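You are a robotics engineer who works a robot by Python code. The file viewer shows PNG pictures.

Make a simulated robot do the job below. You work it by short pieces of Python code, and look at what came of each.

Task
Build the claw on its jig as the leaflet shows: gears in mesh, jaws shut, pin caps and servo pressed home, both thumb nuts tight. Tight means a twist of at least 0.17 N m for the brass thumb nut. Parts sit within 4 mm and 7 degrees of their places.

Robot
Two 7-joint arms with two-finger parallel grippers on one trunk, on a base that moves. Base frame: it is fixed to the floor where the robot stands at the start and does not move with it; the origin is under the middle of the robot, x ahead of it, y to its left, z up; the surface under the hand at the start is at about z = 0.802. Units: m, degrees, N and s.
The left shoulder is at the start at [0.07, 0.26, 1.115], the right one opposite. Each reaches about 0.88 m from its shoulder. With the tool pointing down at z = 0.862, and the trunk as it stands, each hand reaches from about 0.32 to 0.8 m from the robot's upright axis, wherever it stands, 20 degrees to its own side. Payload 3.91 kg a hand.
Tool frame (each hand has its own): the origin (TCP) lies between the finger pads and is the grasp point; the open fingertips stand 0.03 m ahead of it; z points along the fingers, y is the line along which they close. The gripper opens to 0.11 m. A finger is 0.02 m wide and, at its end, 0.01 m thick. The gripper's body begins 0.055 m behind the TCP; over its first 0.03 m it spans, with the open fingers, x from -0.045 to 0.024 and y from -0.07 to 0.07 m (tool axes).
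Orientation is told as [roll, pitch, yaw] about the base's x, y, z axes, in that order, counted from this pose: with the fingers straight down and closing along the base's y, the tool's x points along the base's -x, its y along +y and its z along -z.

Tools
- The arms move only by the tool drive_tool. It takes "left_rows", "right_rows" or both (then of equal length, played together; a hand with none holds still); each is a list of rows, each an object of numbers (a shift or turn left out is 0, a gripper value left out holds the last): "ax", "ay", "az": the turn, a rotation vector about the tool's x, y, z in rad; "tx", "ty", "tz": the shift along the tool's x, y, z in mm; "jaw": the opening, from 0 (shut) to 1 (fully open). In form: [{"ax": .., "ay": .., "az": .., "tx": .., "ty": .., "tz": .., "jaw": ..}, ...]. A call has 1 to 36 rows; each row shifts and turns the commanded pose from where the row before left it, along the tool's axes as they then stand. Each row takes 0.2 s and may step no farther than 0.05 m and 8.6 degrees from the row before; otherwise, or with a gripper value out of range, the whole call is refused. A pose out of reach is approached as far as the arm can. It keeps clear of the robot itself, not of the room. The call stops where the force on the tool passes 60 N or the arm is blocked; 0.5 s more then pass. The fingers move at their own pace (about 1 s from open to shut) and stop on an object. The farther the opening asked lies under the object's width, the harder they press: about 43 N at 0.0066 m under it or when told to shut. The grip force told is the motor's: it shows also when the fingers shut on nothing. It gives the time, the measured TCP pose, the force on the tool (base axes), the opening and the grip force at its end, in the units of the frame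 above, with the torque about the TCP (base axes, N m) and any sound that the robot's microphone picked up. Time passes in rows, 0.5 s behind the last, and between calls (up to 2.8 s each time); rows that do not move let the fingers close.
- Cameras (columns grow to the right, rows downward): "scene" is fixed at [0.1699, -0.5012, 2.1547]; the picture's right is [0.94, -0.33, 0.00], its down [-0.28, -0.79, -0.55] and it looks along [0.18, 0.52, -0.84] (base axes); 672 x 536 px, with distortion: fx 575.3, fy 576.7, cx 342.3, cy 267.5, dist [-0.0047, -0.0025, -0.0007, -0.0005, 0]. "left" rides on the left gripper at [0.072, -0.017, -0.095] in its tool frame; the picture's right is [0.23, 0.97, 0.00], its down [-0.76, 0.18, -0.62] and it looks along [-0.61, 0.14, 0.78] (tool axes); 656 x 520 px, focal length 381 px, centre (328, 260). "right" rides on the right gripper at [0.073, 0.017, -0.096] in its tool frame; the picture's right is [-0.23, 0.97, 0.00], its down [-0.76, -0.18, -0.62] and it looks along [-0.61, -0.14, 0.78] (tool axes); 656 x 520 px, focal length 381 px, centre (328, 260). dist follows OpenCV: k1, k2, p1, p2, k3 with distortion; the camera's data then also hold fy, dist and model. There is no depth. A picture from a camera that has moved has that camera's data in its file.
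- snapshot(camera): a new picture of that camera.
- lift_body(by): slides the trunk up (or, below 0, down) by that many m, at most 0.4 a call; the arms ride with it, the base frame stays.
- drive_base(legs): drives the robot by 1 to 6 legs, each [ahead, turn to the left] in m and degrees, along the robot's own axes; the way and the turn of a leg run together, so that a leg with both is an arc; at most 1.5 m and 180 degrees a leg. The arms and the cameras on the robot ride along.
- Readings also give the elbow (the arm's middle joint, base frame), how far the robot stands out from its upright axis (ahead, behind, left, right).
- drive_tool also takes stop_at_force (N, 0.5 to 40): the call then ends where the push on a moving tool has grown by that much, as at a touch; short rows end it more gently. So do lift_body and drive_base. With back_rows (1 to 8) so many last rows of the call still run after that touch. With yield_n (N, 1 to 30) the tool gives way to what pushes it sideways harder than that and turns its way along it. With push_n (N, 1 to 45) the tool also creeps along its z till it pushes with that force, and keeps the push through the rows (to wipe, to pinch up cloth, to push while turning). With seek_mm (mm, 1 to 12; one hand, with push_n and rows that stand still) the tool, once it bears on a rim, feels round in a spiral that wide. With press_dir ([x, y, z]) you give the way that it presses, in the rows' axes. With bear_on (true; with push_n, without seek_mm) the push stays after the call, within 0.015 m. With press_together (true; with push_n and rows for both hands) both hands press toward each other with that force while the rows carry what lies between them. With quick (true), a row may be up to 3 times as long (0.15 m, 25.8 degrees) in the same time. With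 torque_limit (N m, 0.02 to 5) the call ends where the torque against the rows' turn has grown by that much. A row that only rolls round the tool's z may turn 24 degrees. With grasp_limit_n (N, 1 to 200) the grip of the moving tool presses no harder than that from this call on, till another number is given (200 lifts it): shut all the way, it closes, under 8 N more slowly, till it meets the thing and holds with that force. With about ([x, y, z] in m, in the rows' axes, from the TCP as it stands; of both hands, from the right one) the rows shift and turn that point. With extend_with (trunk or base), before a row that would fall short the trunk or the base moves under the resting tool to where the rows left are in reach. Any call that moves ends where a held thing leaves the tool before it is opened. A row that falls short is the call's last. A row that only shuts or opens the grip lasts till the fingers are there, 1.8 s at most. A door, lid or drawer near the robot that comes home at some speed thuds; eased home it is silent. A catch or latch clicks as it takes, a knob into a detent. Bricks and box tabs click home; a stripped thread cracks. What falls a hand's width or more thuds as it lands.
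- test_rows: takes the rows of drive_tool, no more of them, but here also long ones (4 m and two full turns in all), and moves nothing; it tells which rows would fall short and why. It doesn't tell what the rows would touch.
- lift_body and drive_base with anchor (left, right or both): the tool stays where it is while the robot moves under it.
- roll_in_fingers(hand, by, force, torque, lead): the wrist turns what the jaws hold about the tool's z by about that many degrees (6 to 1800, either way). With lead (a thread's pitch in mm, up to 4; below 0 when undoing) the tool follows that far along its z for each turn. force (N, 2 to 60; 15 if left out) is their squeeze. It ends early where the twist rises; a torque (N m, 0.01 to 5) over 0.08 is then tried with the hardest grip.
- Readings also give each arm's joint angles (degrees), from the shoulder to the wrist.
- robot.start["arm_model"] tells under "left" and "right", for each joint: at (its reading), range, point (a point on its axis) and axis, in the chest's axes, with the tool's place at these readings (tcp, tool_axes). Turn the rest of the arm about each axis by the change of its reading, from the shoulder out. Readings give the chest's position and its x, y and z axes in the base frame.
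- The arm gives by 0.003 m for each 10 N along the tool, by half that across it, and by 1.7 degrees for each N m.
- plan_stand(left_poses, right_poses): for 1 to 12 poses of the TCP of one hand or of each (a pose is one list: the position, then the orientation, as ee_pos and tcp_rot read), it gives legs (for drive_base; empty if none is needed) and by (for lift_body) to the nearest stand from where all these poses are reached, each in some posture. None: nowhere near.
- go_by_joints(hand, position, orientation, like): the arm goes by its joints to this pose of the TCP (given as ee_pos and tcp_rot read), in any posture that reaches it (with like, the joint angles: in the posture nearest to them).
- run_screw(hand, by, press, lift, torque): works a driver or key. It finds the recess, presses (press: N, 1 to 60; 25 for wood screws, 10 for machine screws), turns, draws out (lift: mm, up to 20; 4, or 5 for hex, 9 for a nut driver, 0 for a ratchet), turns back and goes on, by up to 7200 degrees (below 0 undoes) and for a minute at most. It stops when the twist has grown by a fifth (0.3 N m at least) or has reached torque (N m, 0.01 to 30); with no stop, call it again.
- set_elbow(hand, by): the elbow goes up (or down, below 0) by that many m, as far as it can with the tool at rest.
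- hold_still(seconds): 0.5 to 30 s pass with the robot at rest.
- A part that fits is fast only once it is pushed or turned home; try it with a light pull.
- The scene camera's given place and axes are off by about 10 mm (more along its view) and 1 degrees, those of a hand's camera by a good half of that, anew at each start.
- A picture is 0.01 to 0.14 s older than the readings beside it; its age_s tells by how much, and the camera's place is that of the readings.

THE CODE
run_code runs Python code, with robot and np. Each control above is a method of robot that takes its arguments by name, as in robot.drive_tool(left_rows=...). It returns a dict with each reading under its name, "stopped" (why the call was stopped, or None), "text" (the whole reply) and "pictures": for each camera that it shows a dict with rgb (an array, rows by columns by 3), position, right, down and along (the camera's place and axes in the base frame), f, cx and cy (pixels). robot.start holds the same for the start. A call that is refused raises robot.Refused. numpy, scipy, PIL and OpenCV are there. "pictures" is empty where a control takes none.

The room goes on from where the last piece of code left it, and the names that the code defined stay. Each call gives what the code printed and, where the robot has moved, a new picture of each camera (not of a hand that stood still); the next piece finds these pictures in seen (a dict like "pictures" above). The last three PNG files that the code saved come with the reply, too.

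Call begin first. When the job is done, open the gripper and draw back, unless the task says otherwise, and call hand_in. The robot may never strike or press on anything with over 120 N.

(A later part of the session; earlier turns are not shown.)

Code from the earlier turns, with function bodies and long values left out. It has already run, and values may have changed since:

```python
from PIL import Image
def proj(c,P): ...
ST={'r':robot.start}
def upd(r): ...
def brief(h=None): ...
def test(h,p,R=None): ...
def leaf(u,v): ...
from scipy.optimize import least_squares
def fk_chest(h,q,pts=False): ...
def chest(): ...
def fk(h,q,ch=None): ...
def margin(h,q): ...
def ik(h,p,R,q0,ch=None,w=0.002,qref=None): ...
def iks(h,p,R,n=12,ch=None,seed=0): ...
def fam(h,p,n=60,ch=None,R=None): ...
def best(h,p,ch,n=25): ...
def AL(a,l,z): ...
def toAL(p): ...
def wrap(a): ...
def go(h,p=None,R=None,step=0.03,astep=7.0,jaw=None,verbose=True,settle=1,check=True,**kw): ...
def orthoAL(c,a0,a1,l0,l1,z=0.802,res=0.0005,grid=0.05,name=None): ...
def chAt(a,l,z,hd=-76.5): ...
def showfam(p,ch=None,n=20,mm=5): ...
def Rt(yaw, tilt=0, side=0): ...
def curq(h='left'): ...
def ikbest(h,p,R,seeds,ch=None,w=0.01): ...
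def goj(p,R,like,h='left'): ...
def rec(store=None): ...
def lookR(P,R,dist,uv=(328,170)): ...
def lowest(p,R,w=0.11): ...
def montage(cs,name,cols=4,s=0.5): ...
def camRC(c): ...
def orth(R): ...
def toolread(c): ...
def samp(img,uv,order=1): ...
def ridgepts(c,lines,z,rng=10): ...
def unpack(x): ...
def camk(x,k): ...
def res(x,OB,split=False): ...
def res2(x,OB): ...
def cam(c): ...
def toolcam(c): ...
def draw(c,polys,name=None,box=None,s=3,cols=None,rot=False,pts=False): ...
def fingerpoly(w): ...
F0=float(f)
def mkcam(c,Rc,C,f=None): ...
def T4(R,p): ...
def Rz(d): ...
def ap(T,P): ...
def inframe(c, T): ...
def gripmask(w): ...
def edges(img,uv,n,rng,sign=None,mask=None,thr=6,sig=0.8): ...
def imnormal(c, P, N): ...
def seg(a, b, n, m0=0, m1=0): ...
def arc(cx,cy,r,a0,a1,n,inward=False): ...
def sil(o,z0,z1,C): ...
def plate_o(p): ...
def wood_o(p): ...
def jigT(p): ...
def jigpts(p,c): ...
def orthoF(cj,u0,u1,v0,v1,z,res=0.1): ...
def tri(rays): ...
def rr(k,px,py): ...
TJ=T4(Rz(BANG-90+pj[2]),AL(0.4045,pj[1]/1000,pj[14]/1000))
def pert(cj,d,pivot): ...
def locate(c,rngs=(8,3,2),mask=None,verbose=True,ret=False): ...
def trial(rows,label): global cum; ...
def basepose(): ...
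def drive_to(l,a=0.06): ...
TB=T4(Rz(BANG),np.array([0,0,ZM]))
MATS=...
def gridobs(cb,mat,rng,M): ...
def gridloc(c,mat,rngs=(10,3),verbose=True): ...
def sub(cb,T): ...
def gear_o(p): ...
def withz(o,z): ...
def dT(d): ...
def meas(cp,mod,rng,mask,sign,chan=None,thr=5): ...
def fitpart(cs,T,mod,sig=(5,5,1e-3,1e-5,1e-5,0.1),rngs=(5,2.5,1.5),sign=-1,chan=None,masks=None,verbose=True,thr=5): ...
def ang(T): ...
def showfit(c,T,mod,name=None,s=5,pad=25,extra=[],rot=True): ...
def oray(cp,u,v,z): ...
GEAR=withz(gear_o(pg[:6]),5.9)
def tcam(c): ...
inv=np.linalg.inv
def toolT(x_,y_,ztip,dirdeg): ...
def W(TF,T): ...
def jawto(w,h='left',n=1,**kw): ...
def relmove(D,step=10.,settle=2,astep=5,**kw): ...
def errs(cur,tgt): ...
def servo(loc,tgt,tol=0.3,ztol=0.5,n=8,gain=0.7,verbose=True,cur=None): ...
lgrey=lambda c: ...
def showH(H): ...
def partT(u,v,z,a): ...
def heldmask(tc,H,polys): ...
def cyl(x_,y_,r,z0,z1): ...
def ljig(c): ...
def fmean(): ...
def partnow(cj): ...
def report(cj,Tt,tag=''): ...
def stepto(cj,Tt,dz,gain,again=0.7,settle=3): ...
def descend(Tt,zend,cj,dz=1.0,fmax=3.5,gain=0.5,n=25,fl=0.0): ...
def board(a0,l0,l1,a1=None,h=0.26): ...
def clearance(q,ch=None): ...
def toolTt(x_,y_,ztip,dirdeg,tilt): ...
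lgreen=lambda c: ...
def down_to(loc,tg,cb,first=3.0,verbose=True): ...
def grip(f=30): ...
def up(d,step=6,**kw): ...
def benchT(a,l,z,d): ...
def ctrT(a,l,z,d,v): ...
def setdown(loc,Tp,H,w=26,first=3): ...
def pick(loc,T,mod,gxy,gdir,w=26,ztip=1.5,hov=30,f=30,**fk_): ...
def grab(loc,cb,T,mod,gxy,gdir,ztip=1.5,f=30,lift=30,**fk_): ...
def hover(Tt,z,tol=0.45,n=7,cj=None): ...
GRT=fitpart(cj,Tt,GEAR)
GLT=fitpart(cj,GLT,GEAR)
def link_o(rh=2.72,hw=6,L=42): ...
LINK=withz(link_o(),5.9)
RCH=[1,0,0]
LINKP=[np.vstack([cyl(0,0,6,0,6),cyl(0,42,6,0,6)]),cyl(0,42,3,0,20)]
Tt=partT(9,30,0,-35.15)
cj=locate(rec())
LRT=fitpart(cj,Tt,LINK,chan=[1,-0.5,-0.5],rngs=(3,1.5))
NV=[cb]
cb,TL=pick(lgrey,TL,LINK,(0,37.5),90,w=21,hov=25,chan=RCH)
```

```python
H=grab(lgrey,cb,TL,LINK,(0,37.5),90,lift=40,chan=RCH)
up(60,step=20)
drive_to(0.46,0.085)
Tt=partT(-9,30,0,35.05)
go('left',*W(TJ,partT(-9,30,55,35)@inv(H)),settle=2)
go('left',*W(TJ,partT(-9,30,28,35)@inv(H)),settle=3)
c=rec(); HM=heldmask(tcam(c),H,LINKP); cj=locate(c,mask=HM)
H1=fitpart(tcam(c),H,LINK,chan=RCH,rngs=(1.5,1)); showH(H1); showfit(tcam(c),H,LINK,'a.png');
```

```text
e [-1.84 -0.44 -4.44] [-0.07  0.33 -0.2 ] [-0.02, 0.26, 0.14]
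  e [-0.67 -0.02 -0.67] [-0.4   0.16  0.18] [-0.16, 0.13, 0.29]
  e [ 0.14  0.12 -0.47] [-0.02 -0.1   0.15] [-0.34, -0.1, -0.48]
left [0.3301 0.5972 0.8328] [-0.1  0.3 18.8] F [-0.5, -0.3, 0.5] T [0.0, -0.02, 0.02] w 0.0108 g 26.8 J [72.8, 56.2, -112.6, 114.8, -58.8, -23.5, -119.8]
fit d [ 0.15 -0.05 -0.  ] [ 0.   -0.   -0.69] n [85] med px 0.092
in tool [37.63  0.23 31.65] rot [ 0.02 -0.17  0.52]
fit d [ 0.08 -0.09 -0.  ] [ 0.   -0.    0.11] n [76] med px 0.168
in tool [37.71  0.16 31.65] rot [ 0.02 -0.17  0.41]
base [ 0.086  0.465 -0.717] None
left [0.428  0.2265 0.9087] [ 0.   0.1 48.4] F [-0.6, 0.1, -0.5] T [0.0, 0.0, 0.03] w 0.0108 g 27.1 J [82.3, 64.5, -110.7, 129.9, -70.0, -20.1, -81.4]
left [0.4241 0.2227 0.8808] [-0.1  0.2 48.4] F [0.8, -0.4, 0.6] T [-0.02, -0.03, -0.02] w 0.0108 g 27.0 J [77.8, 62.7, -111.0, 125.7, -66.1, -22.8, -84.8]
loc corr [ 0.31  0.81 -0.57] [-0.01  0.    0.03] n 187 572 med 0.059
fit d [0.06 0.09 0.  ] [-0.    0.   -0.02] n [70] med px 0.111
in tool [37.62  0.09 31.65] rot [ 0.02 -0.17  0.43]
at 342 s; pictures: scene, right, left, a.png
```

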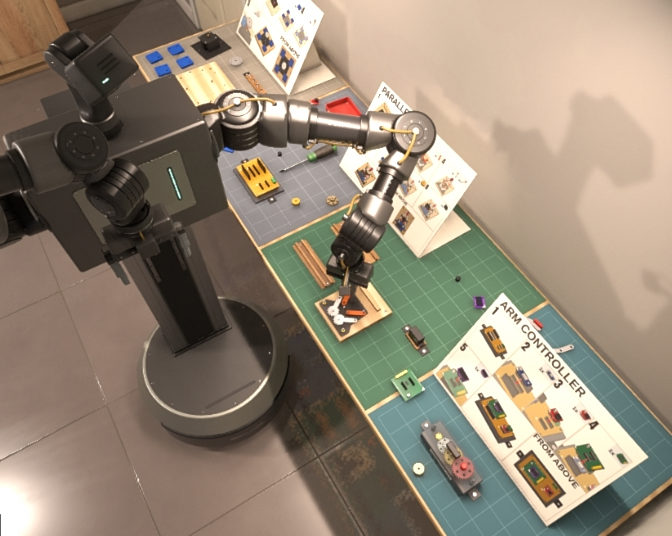

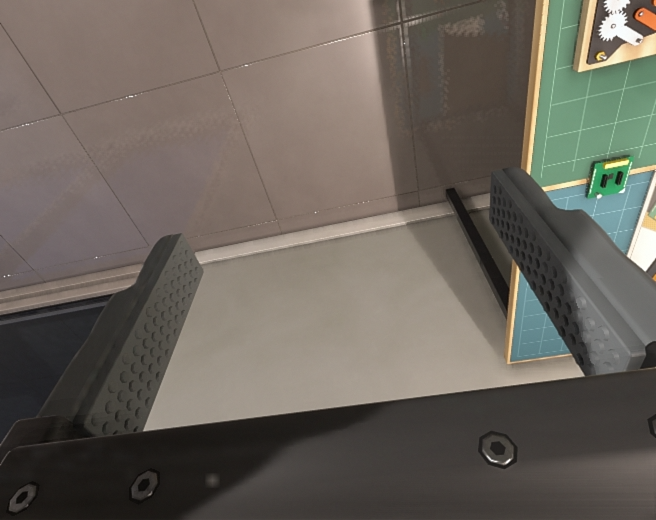

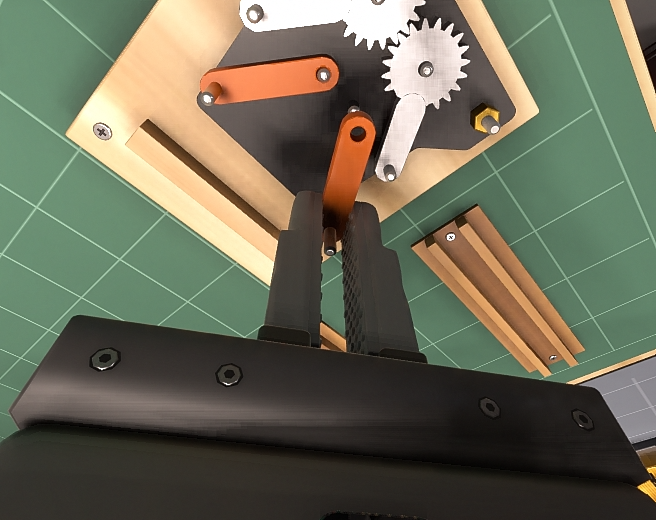

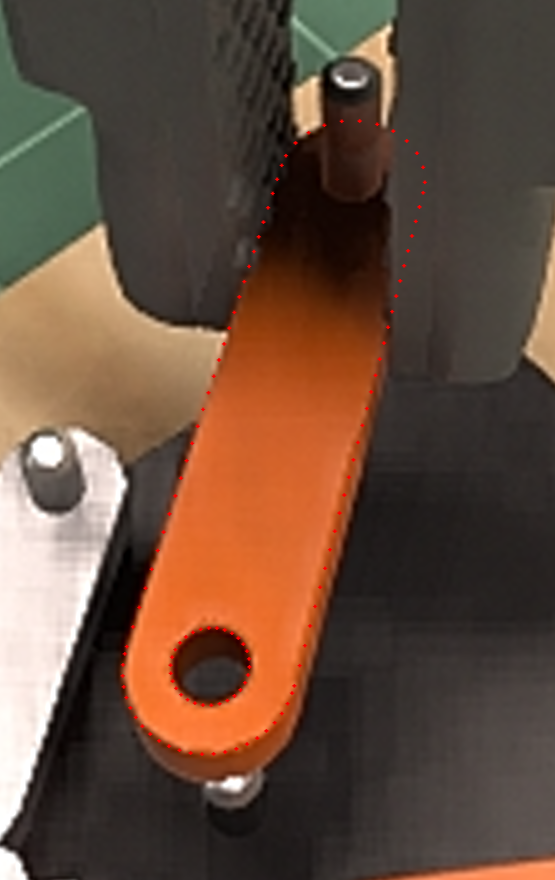

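```python
H=H1@T4(Rz(0.35),[0,0,0]); showH(H)
cj=hover(Tt,10.5,cj=cj)
cj=descend(Tt,0.2,cj,gain=0.3)
```

```text
in tool [37.62  0.09 31.65] rot [ 0.02 -0.17  0.08]
hover z 27.59 exy [-0.78  0.66] ea [-0.02  0.05 -0.32] F [ 0.4 -0.1 -0.4] M [-0.02, -0.03, -0.02]
hover z 14.09 exy [ 1.26 -0.03] ea [-0.04  0.01  0.11] F [ 0.2 -0.2 -0.4] M [-0.01, -0.02, -0.01]
hover z 12.9 exy [0.13 0.33] ea [-0.06  0.01  0.1 ] F [-0.  -0.1  0. ] M [0.01, -0.03, -0.03]
hover z 12.69 exy [0.1 0.2] ea [-0.05  0.    0.1 ] F [ 0.   0.2 -0.1] M [0.01, 0.02, 0.01]
hover z 11.47 exy [0.04 0.06] ea [-0.06  0.    0.1 ] F [-0.1  0.4 -0.2] M [0.01, -0.01, 0.0]
hover z 10.21 exy [-0.05 -0.11] ea [-0.06  0.    0.1 ] F [-0.3 -0.1 -0.3] M [-0.01, -0.03, 0.0]
down z 10.01 exy [0.45 0.6 ] ea [-0.05  0.    0.1 ] F [ 0.1 -0.1  0.3] M [0.01, 0.04, -0.01]
down z 8.78 exy [-0.72  0.82] ea [-0.04 -0.01 -0.4 ] F [-0.1  0.1  0.1] M [0.01, 0.0, -0.01]
down z 7.67 exy [-0.96  0.12] ea [-0.   -0.03  0.13] F [-0.3 -0.  -0.1] M [0.0, 0.0, 0.0]
down z 6.43 exy [0.31 0.25] ea [-0.04 -0.03  0.09] F [ 0.1  0.2 -0.2] M [-0.01, -0.05, 0.01]
down z 5.2 exy [0.22 0.15] ea [-0.03 -0.02  0.11] F [ 0.1 -0.2  0.1] M [-0.01, 0.01, -0.03]
down z 5.39 exy [-0.15 -0.12] ea [ 0.25  0.4  -0.36] F [ 0.1 -0.5 -0.3] M [0.02, 0.01, -0.01]
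down z 3.85 exy [ 0.11 -0.12] ea [-0.01 -0.05  0.13] F [ 0.1  0.  -0.2] M [-0.02, -0.06, -0.01]
down z 2.62 exy [-0.16 -0.09] ea [ 0.   -0.06  0.16] F [-0.2 -0.3  0. ] M [-0.01, 0.01, 0.0]
down z 1.41 exy [0.03 0.39] ea [ 0.   -0.07 -0.35] F [0.3 0.3 0. ] M [0.01, 0.02, 0.01]
down z 1.02 exy [0.04 0.24] ea [ 0.02 -0.08  0.14] F [ 0.1  0.1 -0.2] M [-0.02, 0.0, -0.01]
down z -0.1 exy [-0.07 -0.13] ea [ 0.05 -0.05  0.15] F [-0.  -0.4  0.7] M [-0.02, 0.06, 0.03]
at 357 s; pictures: scene, left
```

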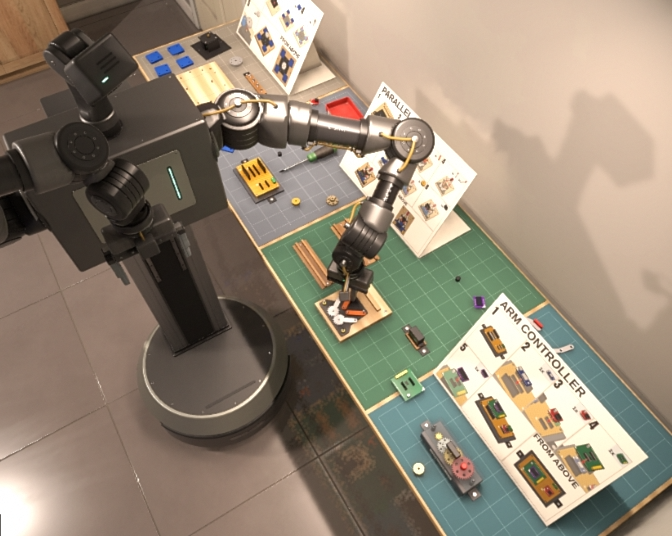

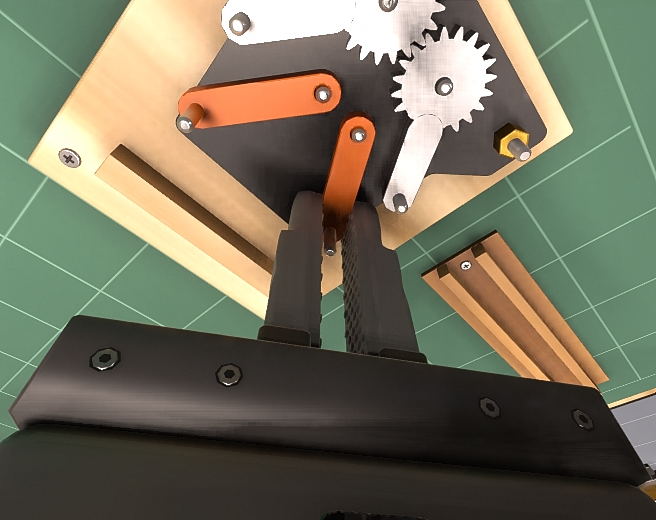

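```python
jawto(17); up(22,step=4); up(25)
LLT=Tt.copy()
JV=[]
go('left',np.array(ST['r']['left_ee_pos'])+[0,0,0.02],jaw=1,verbose=False); jawto(110)
for yaw,tilt,dist in [(13,22,0.2),(103,10,0.2)]:
    R=Rt(yaw,tilt); p=lookR(ap(TJ,[0,0.04,0.006]),R,dist,(328,170)); print(lowest(p,R)); assert lowest(p,R)>0.855
    go('left',p,R,settle=3,verbose=False); JV.append(locate(rec()))
def fitall(JV):
    global GLT,GRT,LLT,LRT
    GLT=fitpart(JV,GLT,GEAR,rngs=(3,1.5)); GRT=fitpart(JV,GRT,GEAR,rngs=(3,1.5))
    LLT=fitpart(JV,LLT,LINK,chan=RCH,rngs=(2,1)); LRT=fitpart(JV,LRT,LINK,chan=RCH,rngs=(2,1))
    for n,T in zip(['GL','GR','LL','LR'],[GLT,GRT,LLT,LRT]): print(n,T[:2,3].round(2),round(ang(T),2),'pin',ap(T,[0,42,0])[:2].round(2))
    print('dist',np.linalg.norm(ap(GLT,[0,42,0])-ap(LLT,[0,42,0])),np.linalg.norm(ap(GRT,[0,42,0])-ap(LRT,[0,42,0])))
fitall(JV)
draw(JV[0],[ap(T,m[:,:3]) for T,m in [(GLT,GEAR),(GRT,GEAR),(LLT,LINK),(LRT,LINK)]],'a.png',(200,40,480,290),4,cols=[(255,0,0)]*2+[(0,255,255)]*2,pts=True,rot=True);
```

```text
0.8674090161094872
loc corr [-0.02  0.51  0.31] [-0.06 -0.05 -0.01] n 323 579 med 0.044
0.8716585936157132
loc corr [0.04 0.15 0.49] [ 0.05  0.02 -0.01] n 304 396 med 0.056
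fit d [-0.07 -0.06  0.  ] [ 0.    0.   -0.04] n [176, 172] med px 0.115
fit d [ 0.02 -0.1   0.  ] [-0.   -0.    0.05] n [175, 176] med px 0.124
fit d [ 0.25 -0.04  0.  ] [-0.    0.   -0.23] n [117, 111] med px 0.159
fit d [-0.07  0.16  0.  ] [-0.   -0.   -0.07] n [118, 124] med px 0.138
GL [-15.01   0.08] 35.03 pin [-39.11  34.47]
GR [15.02 -0.37] -35.16 pin [39.21 33.96]
LL [-8.77 30.11] 34.82 pin [-32.75  64.59]
LR [ 9.17 30.13] -34.81 pin [33.15 64.61]
dist 30.77891774663258 31.242194217253964
at 367 s; pictures: scene, left, a.png
```

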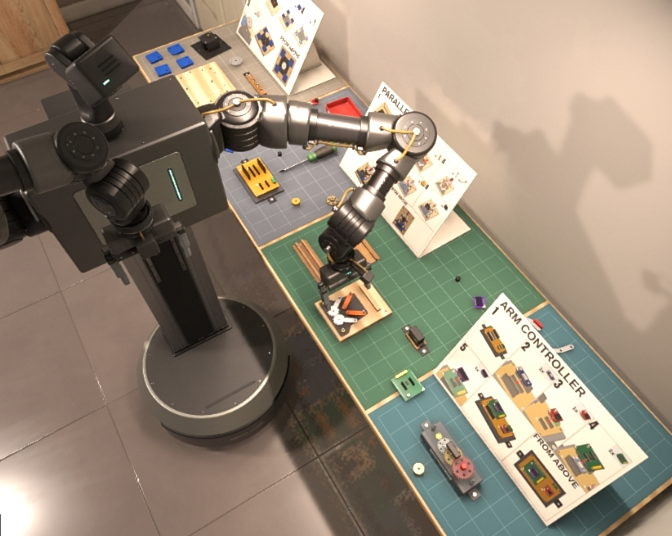

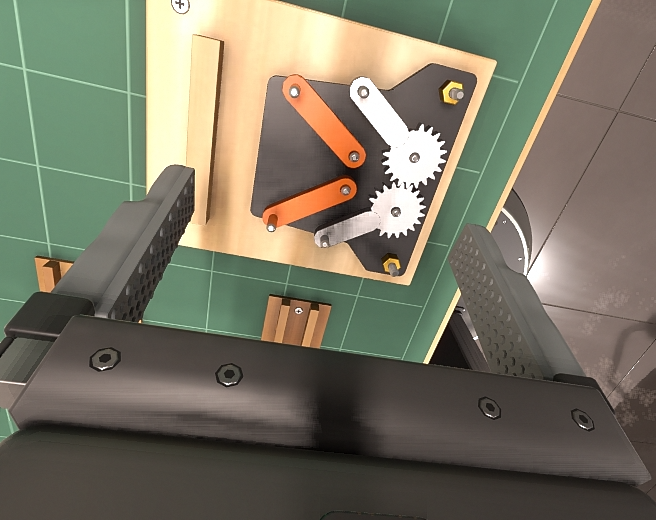

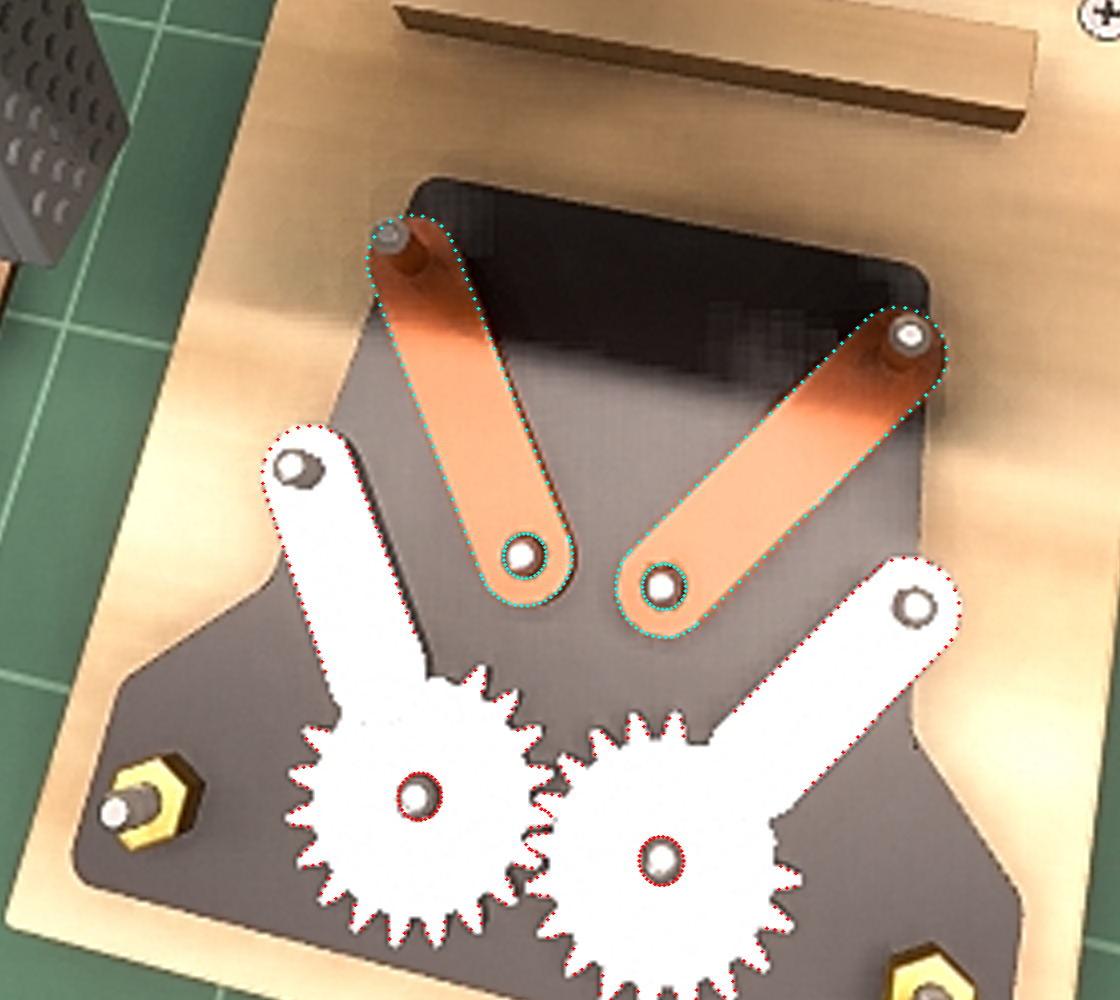

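```python
go('left',AL(0.50,0.14,0.96),Rt(103,0),verbose=False)
go('left',AL(0.58,0.20,0.97),Rt(103,0))
drive_to(0.24,0.095)
go('left',AL(0.66,0.0,0.96),Rt(190,0),verbose=False)
go('left',AL(0.70,0.0,0.96),Rt(283,0))
drive_to(0.12,0.095)
go('left',AL(0.79,-0.13,0.95),Rt(290,0),settle=3); print(clearance(curq()))
c=rec(); orthoAL(cam(c),0.65,1.0,-0.45,0.05,z=0.8076,res=0.0005,name='a.png');
```

```text
left [0.521  0.3242 0.9701] [ -0.2   0.  102.9] F [-0.4, -0.4, 0.2] T [0.03, -0.03, -0.01] w 0.1098 g 0.0 J [94.5, 92.7, -109.3, 134.9, -79.6, -10.7, -48.0]
base [ 0.084  0.239 -0.517] None
left [0.6822 0.1562 0.9604] [  0.    0.  -77.2] F [-0.3, 0.5, -0.3] T [-0.01, 0.01, -0.01] w 0.1098 g 0.0 J [80.5, 103.3, -99.3, 113.2, -72.1, -5.1, 99.4]
base [ 0.086  0.12  -0.517] None
left [0.7985 0.0499 0.9523] [  0.1   0.2 -70. ] F [1.2, -0.3, -0.2] T [0.02, 0.01, 0.0] w 0.1098 g 0.0 J [77.6, 99.9, -98.4, 90.5, -69.5, 1.9, 88.5]
{'upper': np.float64(0.279), 'fore': np.float64(0.133), 'hand': np.float64(0.106), 'cam': np.float64(0.138), 'wall': np.float64(0.146)}
at 382 s; pictures: scene, right, left, a.png
```

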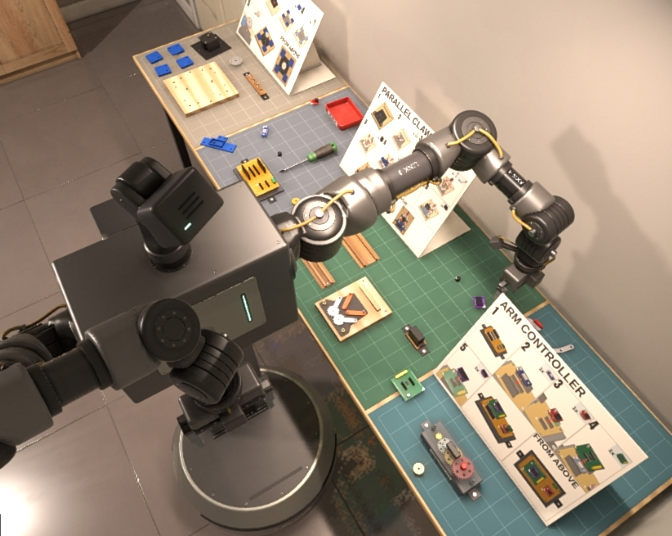

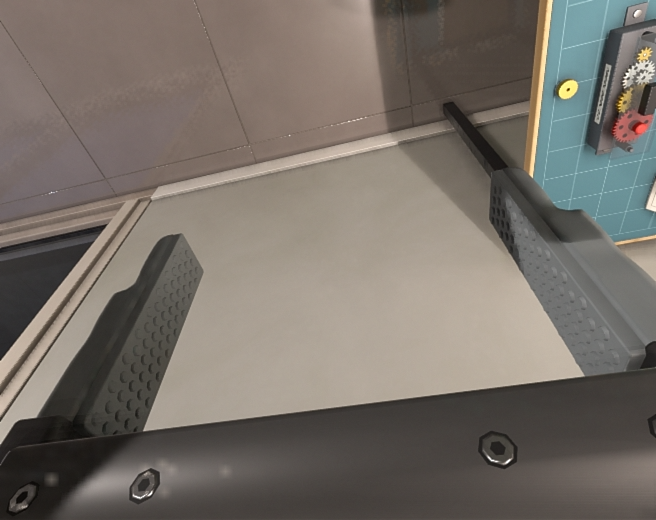

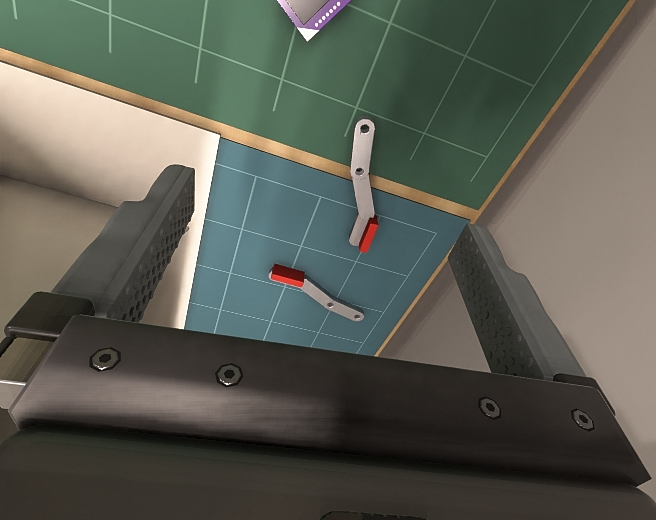

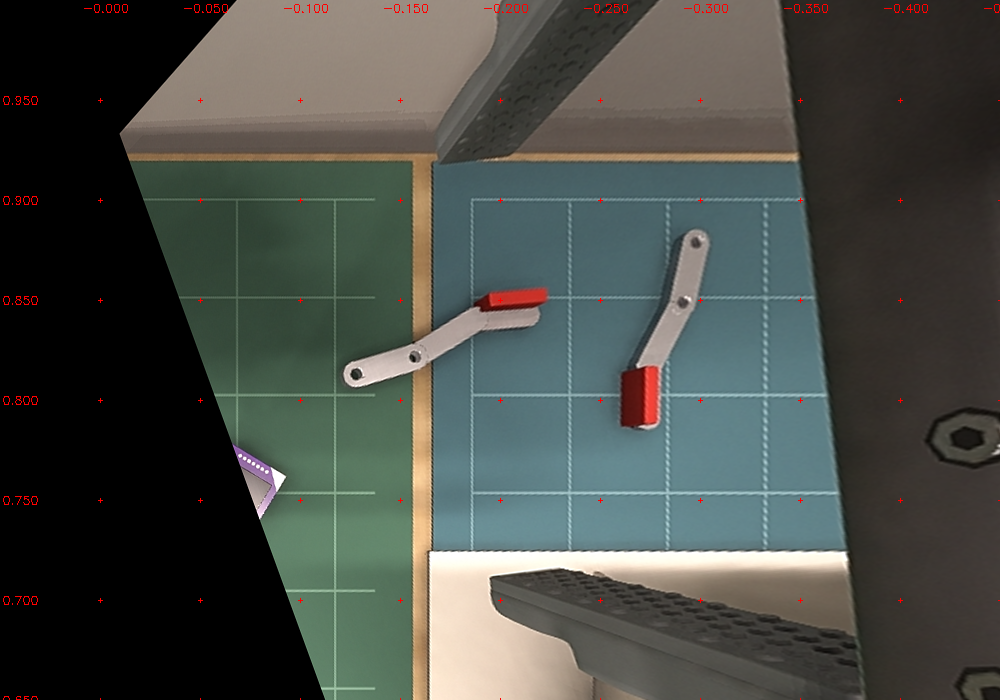

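```python
cb=gridloc(c,'green')
MATS['blue']=dict(oa=353.3,ol=-589,l0=-589,l1=-189)
ob=gridobs(cb,'blue',10,gripmask(c['w']))
o=cb['position']; Rc,_=camRC(cb); d=(Rc@np.c_[(ob[:,6]-328)/F0,(ob[:,7]-260)/F0,np.ones(len(ob))].T).T; P=o+d*(-o[2]/d[:,2])[:,None]
k0=ob[:,4]==1; da=np.median((P-ob[:,:3])[k0,0]); dl=np.median((P-ob[:,:3])[~k0,1]); print(da,dl,len(ob))
MATS['blue']=dict(oa=353.3,ol=-589+dl,l0=-589+dl,l1=-189+dl)
_gridobs=gridobs
def gridobs(cb,mat,rng,M): return np.vstack([_gridobs(cb,m,rng,M) for m in mat.split('+')])
lgb=lambda c: gridloc(c,'green+blue',verbose=False)
WV=[gridloc(c,'green+blue')]
for yaw,tilt,dist in [(300,0,0.19),(300,18,0.19)]:
    R=Rt(yaw,tilt); p=lookR(AL(0.828,-0.17,0.807),R,dist,(328,170)); print(lowest(p,R),toAL(p)); assert lowest(p,R)>0.83
    go('left',p,R,settle=3,verbose=False,jaw=70/110,step=0.015); print(clearance(curq())); WV.append(gridloc(rec(),'green+blue'))
TW0=benchT(813,-129,0,-86)
Image.fromarray(np.hstack([orthoF(sub(cb,TW0),-40,15,-12,108,6,0.12) for cb in WV])).save('a.png')
```

```text
grid corr [-0.64 -0.61 -0.63] [ 0.27 -0.1  -0.01] n 244 med 0.034
-0.07827998939023928 0.7713161896044767 404
grid corr [-0.29 -0.1  -0.82] [ 0.07 -0.   -0.01] n 650 med 0.09
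0.8442599078323674 [ 0.8308 -0.1715  0.8743]
{'upper': np.float64(0.264), 'fore': np.float64(0.13), 'hand': np.float64(0.142), 'cam': np.float64(0.147), 'wall': np.float64(0.103)}
grid corr [-0.16 -0.92 -0.99] [ 0.06  0.12 -0.17] n 261 med 0.159
0.8386620811321043 [ 0.8368 -0.1912  0.8703]
{'upper': np.float64(0.149), 'fore': np.float64(0.092), 'hand': np.float64(0.164), 'cam': np.float64(0.132), 'wall': np.float64(0.082)}
grid corr [ 0.08  0.75 -0.05] [ 0.01  0.25 -0.09] n 267 med 0.124
at 385 s; pictures: scene, left, a.png
```

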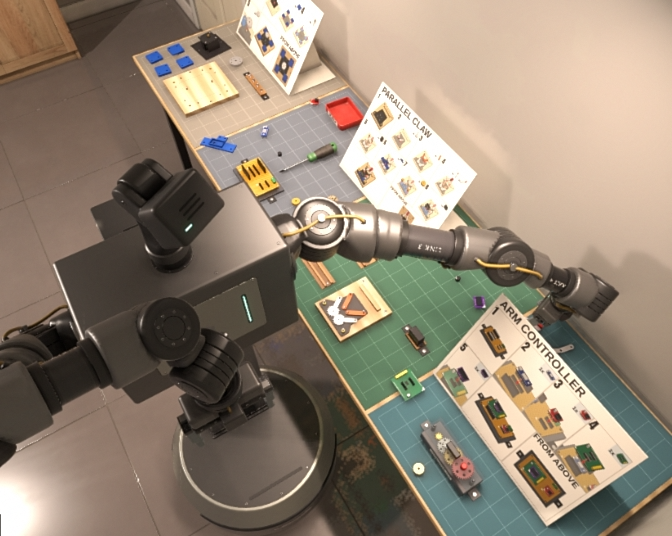

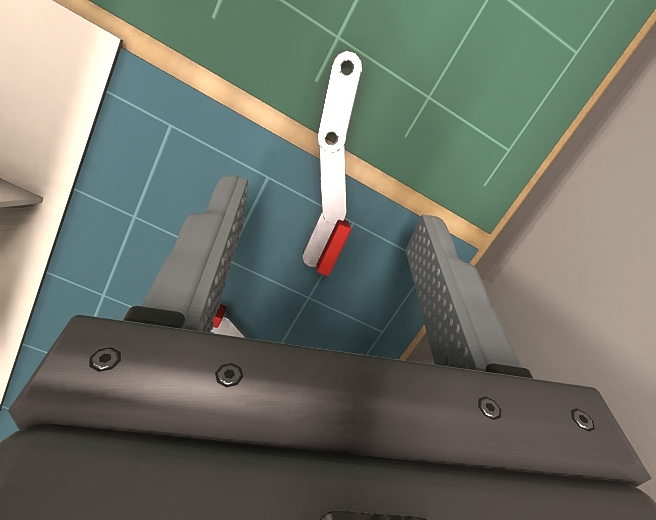

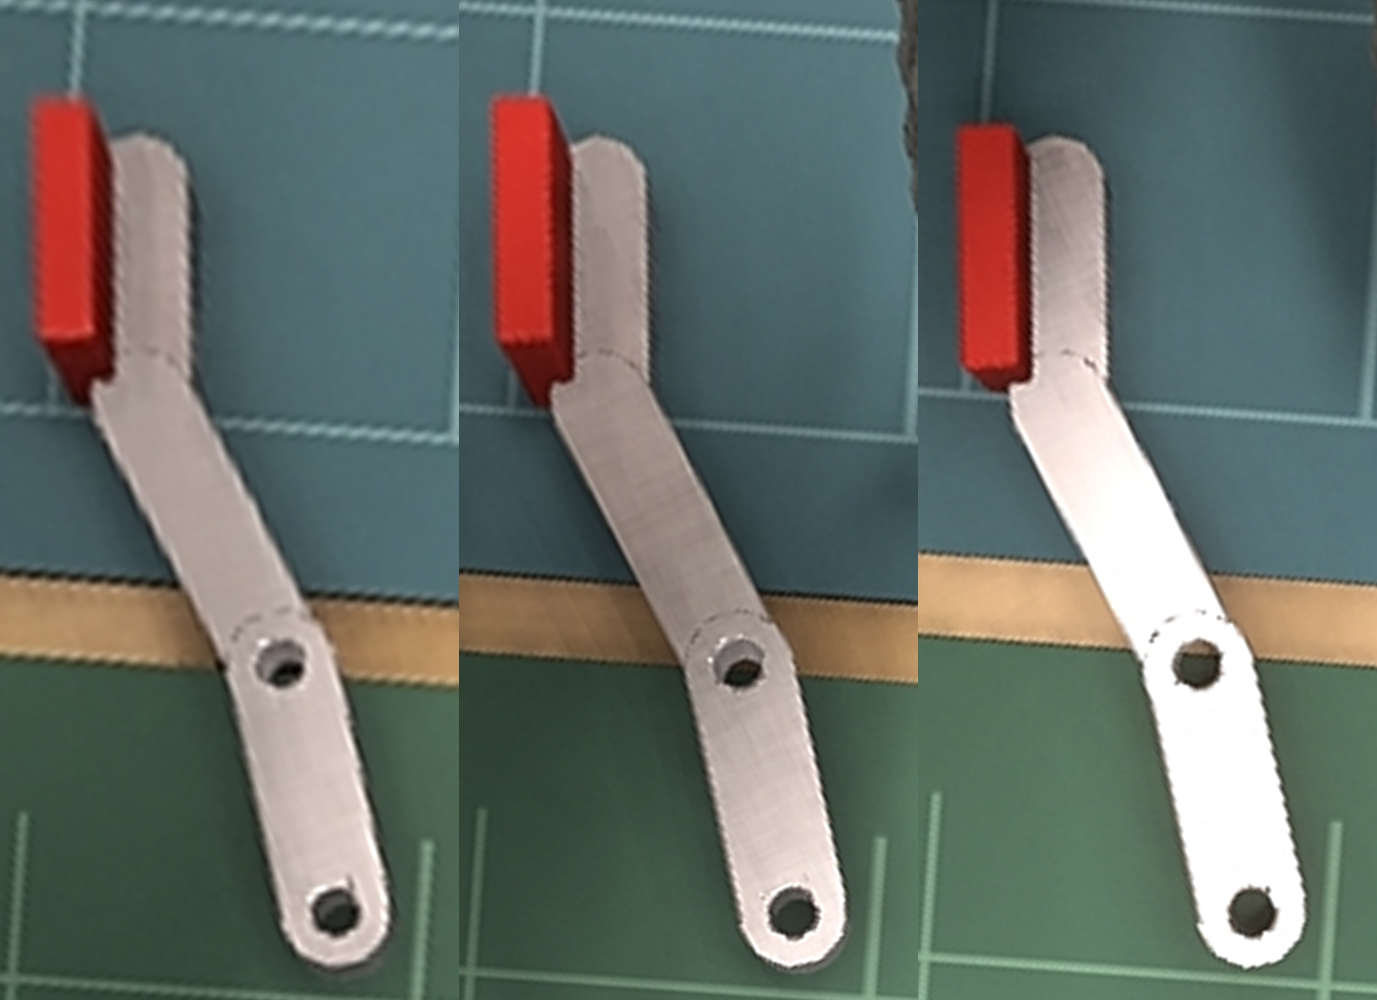

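```python
print(curq(),toAL(np.array(ST['r']['left_elbow'])))
def jaw_o(p,mirror=False):
    rh,mx,my,hw1,bx,by,hw2,tx,ty,hw3=p
    A=np.zeros(2);B=np.array([mx,my]);C=np.array([bx,by]);D=np.array([tx,ty])
    def side(P,Q,hw,n,m0,m1,both=True):
        t=(Q-P)/np.linalg.norm(Q-P); nn=np.array([t[1],-t[0]])
        o=[seg(P+nn*hw,Q+nn*hw,n,m0,m1)]
        if both: o.append(seg(Q-nn*hw,P-nn*hw,n,m1,m0))
        return o
    O=np.vstack([arc(0,0,rh,0,345,24,True),arc(mx,my,rh,0,345,24,True),arc(0,0,hw1,200,365,20)]+side(A,B,hw1,20,0,3)+side(B,C,hw2,20,4,4)+side(C,D,hw3,15,3,0,False)+[arc(tx,ty,hw3,5,100,8)])
    if mirror: O=O*[-1,1,-1,1]
    return O
pw=np.array([2.75,-6.2,30,6,-23,61,5.5,-23,87,5,5.9])
TW=fitpart(WV,TW0@T4(Rz(0.8),[0.2,-1.4,0]),withz(jaw_o(pw[:10]),5.9))
for it,rng in enumerate((2.5,1.5,1.2)):
    OBS=[meas(sub(c,TW),withz(jaw_o(pw[:10]),pw[10]),rng,gripmask(c['w']),-1) for c in WV]
    def rg_(v):
        Tp=TW@T4(Rz(v[2]),[v[0],v[1],0]); P=ap(Tp,withz(jaw_o(v[3:13]),v[13])[:,:3])
        return np.r_[np.concatenate([((proj(c,P)-q)*n).sum(1)[ok] for c,(q,n,ok) in zip(WV,OBS)]),(v[7]-v[10])*20,(v[13]-5.9)*3]
    s=least_squares(rg_,np.r_[0,0,0,pw],loss='cauchy',f_scale=0.4); pw=s.x[3:]; TW=TW@T4(Rz(s.x[2]),[s.x[0],s.x[1],0]); print(s.x.round(2),np.median(np.abs(s.fun)))
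print(np.hypot(*pw[1:3]),np.degrees(np.arctan2(-pw[1],pw[2])))
JAWR=withz(jaw_o(pw[:10]),5.9); JAWL=withz(jaw_o(pw[:10],True),5.9)
showfit(WV[1],TW,JAWR,'a.png');
for pk in [[(4.0,9.8),(4.1,11.5),(4.9,15.0)]]: pass
def pr(k,px,py): return oray(sub(WV[k],TW0),-40+(px-459*k)*.12,108-py*.12,6)
for pk in [[(0,33,98),(1,493,97),(2,958,125)],[(0,87,98),(1,546,97),(2,1013,125)],[(0,38,336),(1,497,338),(2,962,365)]]:
    P,e=tri([pr(*q) for q in pk]); print(ap(inv(TW)@TW0,P),e)
MDIR=np.degrees(np.arctan2(pw[5]-pw[2],pw[4]-pw[1])); print(MDIR)
GJ=pw[1:3]+15*np.array([np.cos(np.radians(MDIR)),np.sin(np.radians(MDIR))])
g=ap(TW,[*GJ,0]); print(test('left',*W(TB,toolT(g[0],g[1],40,ang(TW)+MDIR))))
go('left',*W(TB,toolT(g[0],g[1],45,ang(TW)+MDIR)),step=0.01,astep=3,jaw=26/110,settle=4); print(clearance(curq()),toAL(np.array(ST['r']['left_elbow'])))
```

```text
[  71.1   60.1 -129.3   27.7  -70.1   40.    80.2] [ 0.6559 -0.1466  1.207 ]
fit d [-0.29 -0.3   0.  ] [ 0.    0.   -1.25] n [171, 154, 164] med px 0.558
[  0.21   0.25   1.55   2.94  -5.95  29.94   6.4  -21.97  61.61   5.96 -21.97  87.6    5.84   6.01] 0.16014638346775423
[ -0.     0.01   0.01   2.96  -5.94  29.92   6.4  -21.82  61.32   5.96 -21.82  87.82   5.68   5.98] 0.14998031864341144
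[  0.    -0.    -0.02   2.96  -5.95  29.92   6.4  -21.86  61.36   5.96 -21.86  87.8    5.69   5.99] 0.15187240134548013
30.506580369326954 11.253711461681567
[-31.2982  91.6485  14.9085] [0.16, 0.16, 0.07]
[-25.0984  91.4911  14.9676] [0.17, 0.16, 0.04]
[-31.3357  64.2161  14.8731] [0.11, 0.1, 0.1]
116.83610099313604
every row is in reach
left [0.8459 0.0214 0.8774] [  0.3   0.2 -45. ] F [0.3, 0.7, 0.1] T [0.0, 0.01, 0.03] w 0.0259 g 0.0 J [69.2, 87.0, -105.1, 69.8, -55.8, 10.5, 108.9]
{'upper': np.float64(0.267), 'fore': np.float64(0.129), 'hand': np.float64(0.139), 'cam': np.float64(0.123), 'wall': np.float64(0.106)} [ 0.7187 -0.0008  1.2689]
at 388 s; pictures: scene, left, a.png
```

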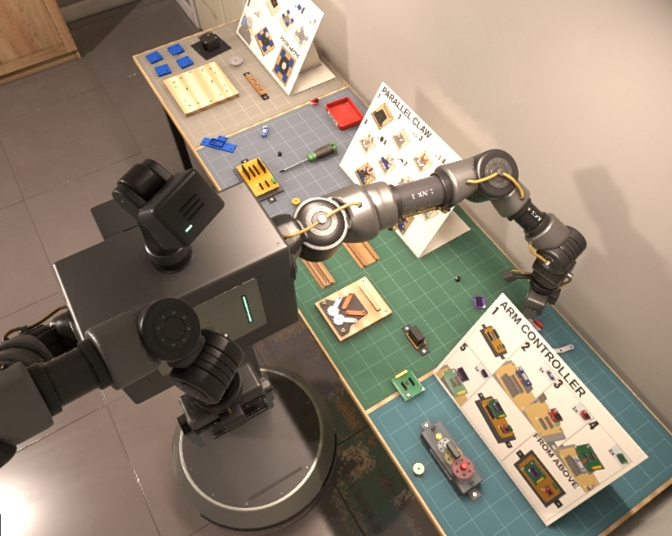

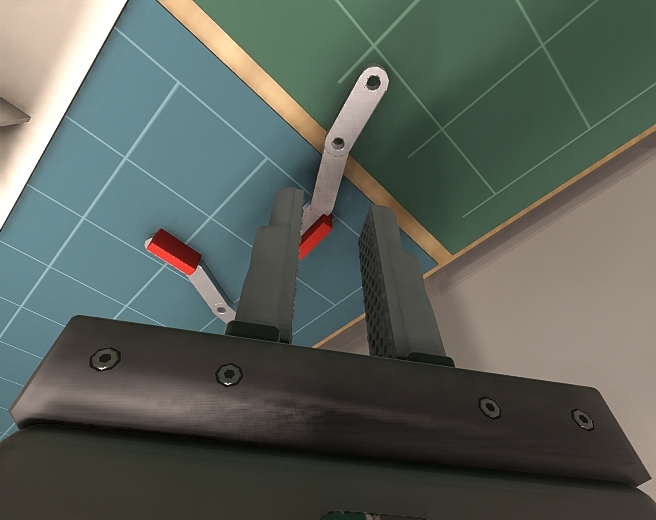

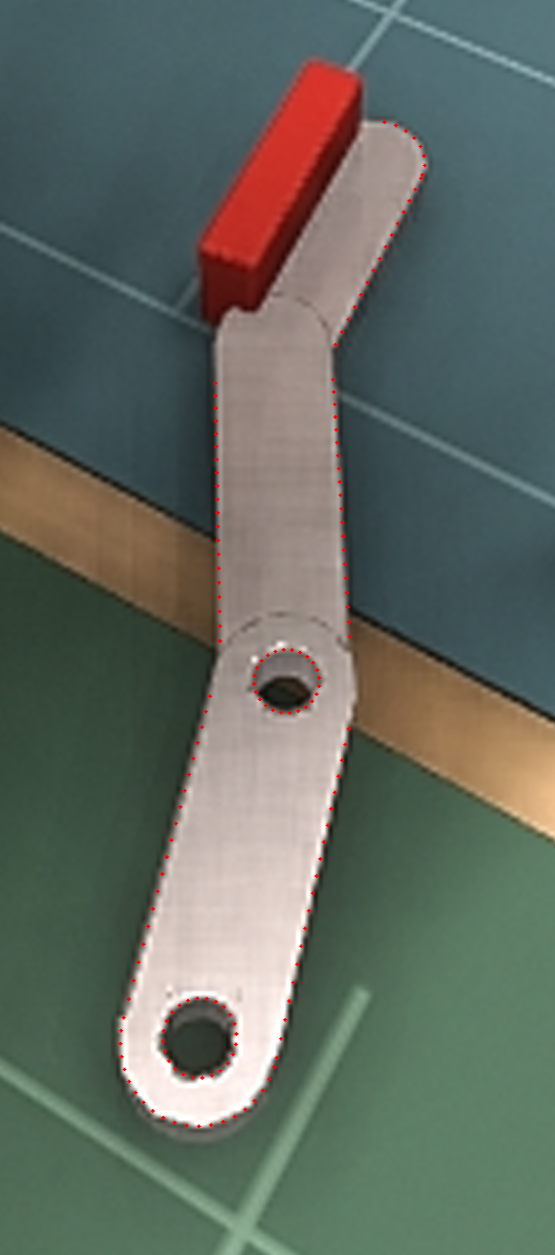

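```python
cb=lgb(rec()); TW=fitpart(cb,TW,JAWR)
H=grab(lgb,cb,TW,JAWR,GJ,MDIR,lift=40,ztip=1.5); print(clearance(curq()))
```

```text
fit d [-0.01  0.03  0.  ] [ 0.    0.   -0.01] n [148] med px 0.136
  e [-0.07 -0.63 -3.46] [-0.27  0.28 -0.15] [0.22, -0.28, -0.57]
  e [-0.4  -0.57 -0.43] [ 0.19  0.02 -0.15] [0.05, -0.26, 0.01]
left [0.8474 0.0204 0.8333] [ -0.4  -0.1 -44.9] F [-0.5, 0.4, 0.6] T [-0.02, -0.04, 0.03] w 0.011 g 27.5 J [61.7, 82.7, -107.6, 65.4, -45.8, 14.3, 111.8]
fit d [0.13 0.36 0.  ] [0.  0.  0.4] n [98] med px 0.25
in tool [44.12  7.96 31.88] rot [-0.1   0.18 26.61]
fit d [-0.02  0.    0.  ] [ 0.    0.   -0.19] n [102] med px 0.207
in tool [44.11  7.97 31.88] rot [-0.1   0.18 26.81]
{'upper': np.float64(0.265), 'fore': np.float64(0.13), 'hand': np.float64(0.141), 'cam': np.float64(0.127), 'wall': np.float64(0.104)}
at 395 s; pictures: scene, left, a.png
```

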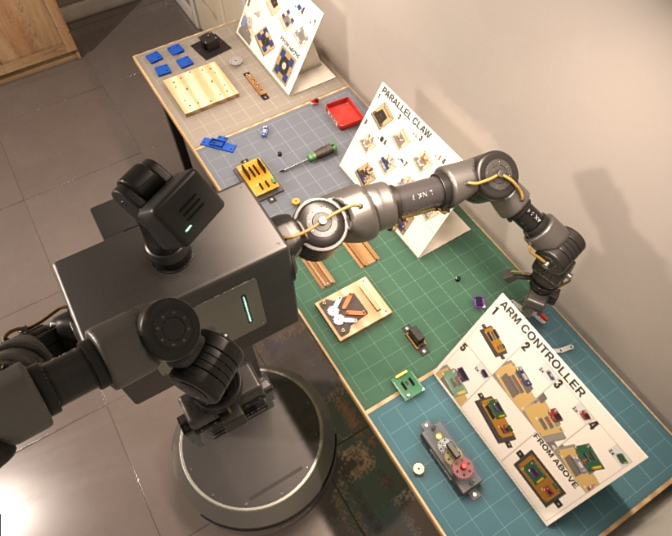

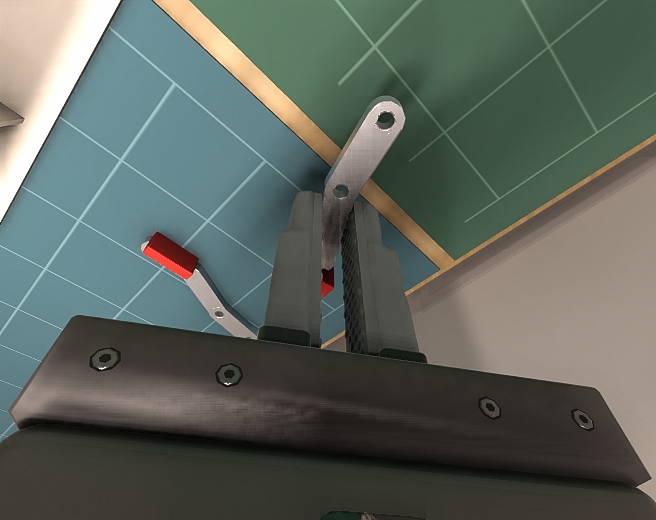

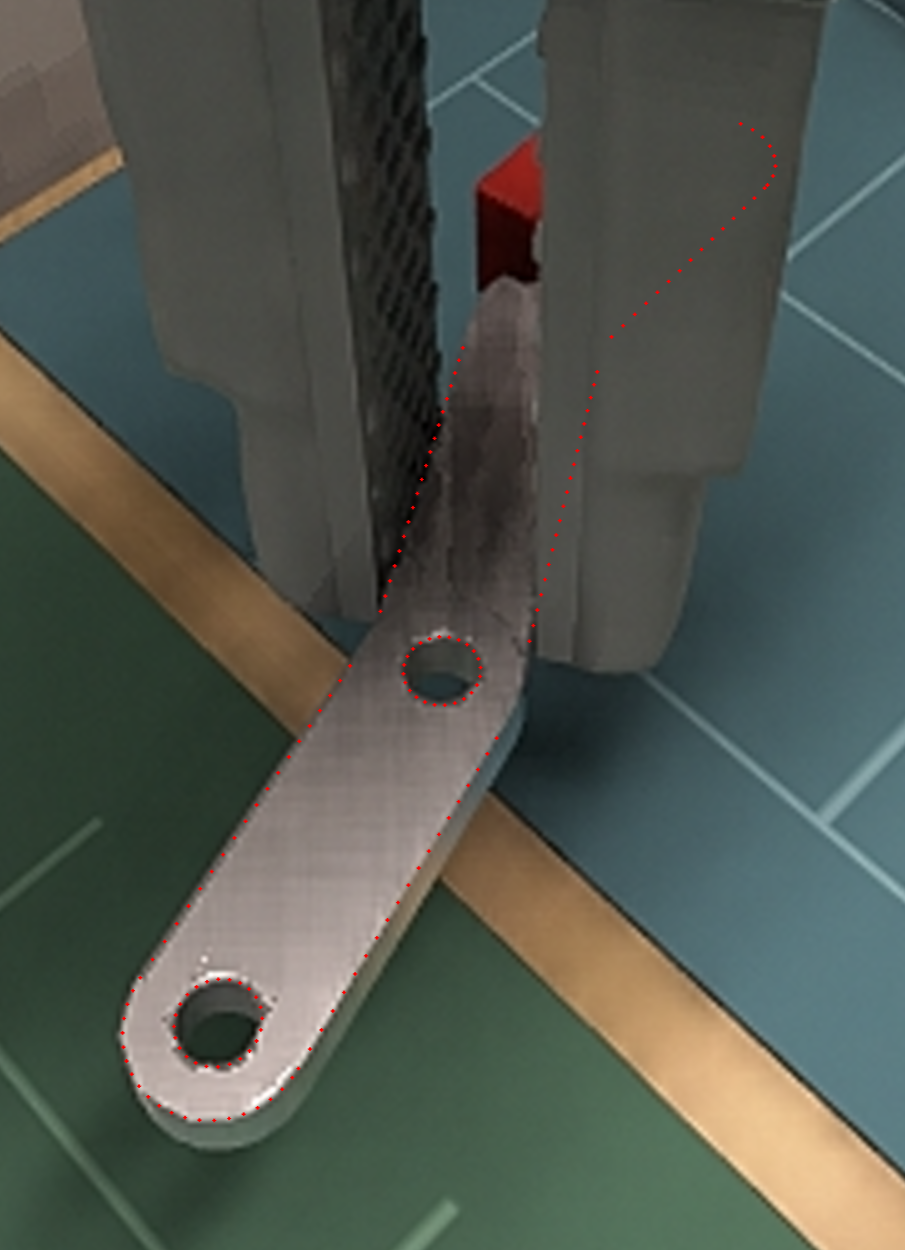

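```python
go('left',AL(0.78,-0.05,0.92),Rt(300,0),step=0.02,verbose=False)
go('left',AL(0.68,0.0,0.92),Rt(240,0),step=0.02,verbose=False)
go('left',AL(0.68,0.0,0.92),Rt(120,0))
def drive_anch(l):
    a0,l0,h0=basepose(); r=upd(robot.drive_base(legs=[[float(l0-l),0.]],anchor='left')); print('base',np.round(basepose(),3),r['stopped']); brief('left')
drive_anch(0.45)
```

```text
left [0.6639 0.1512 0.9192] [  0.1  -0.1 119.7] F [-0.2, 1.2, 0.6] T [0.03, 0.02, 0.02] w 0.011 g 27.7 J [54.4, 114.6, -104.0, 122.8, -42.2, -10.4, -70.9]
base [ 0.088  0.453 -0.417] None
left [0.662  0.1593 0.919 ] [  0.   -0.1 120.1] F [-0.8, -0.2, -0.9] T [0.02, 0.03, 0.02] w 0.011 g 27.1 J [65.7, 69.9, -77.4, 78.0, -78.2, -5.7, -65.9]
at 410 s; pictures: scene, right, left
```

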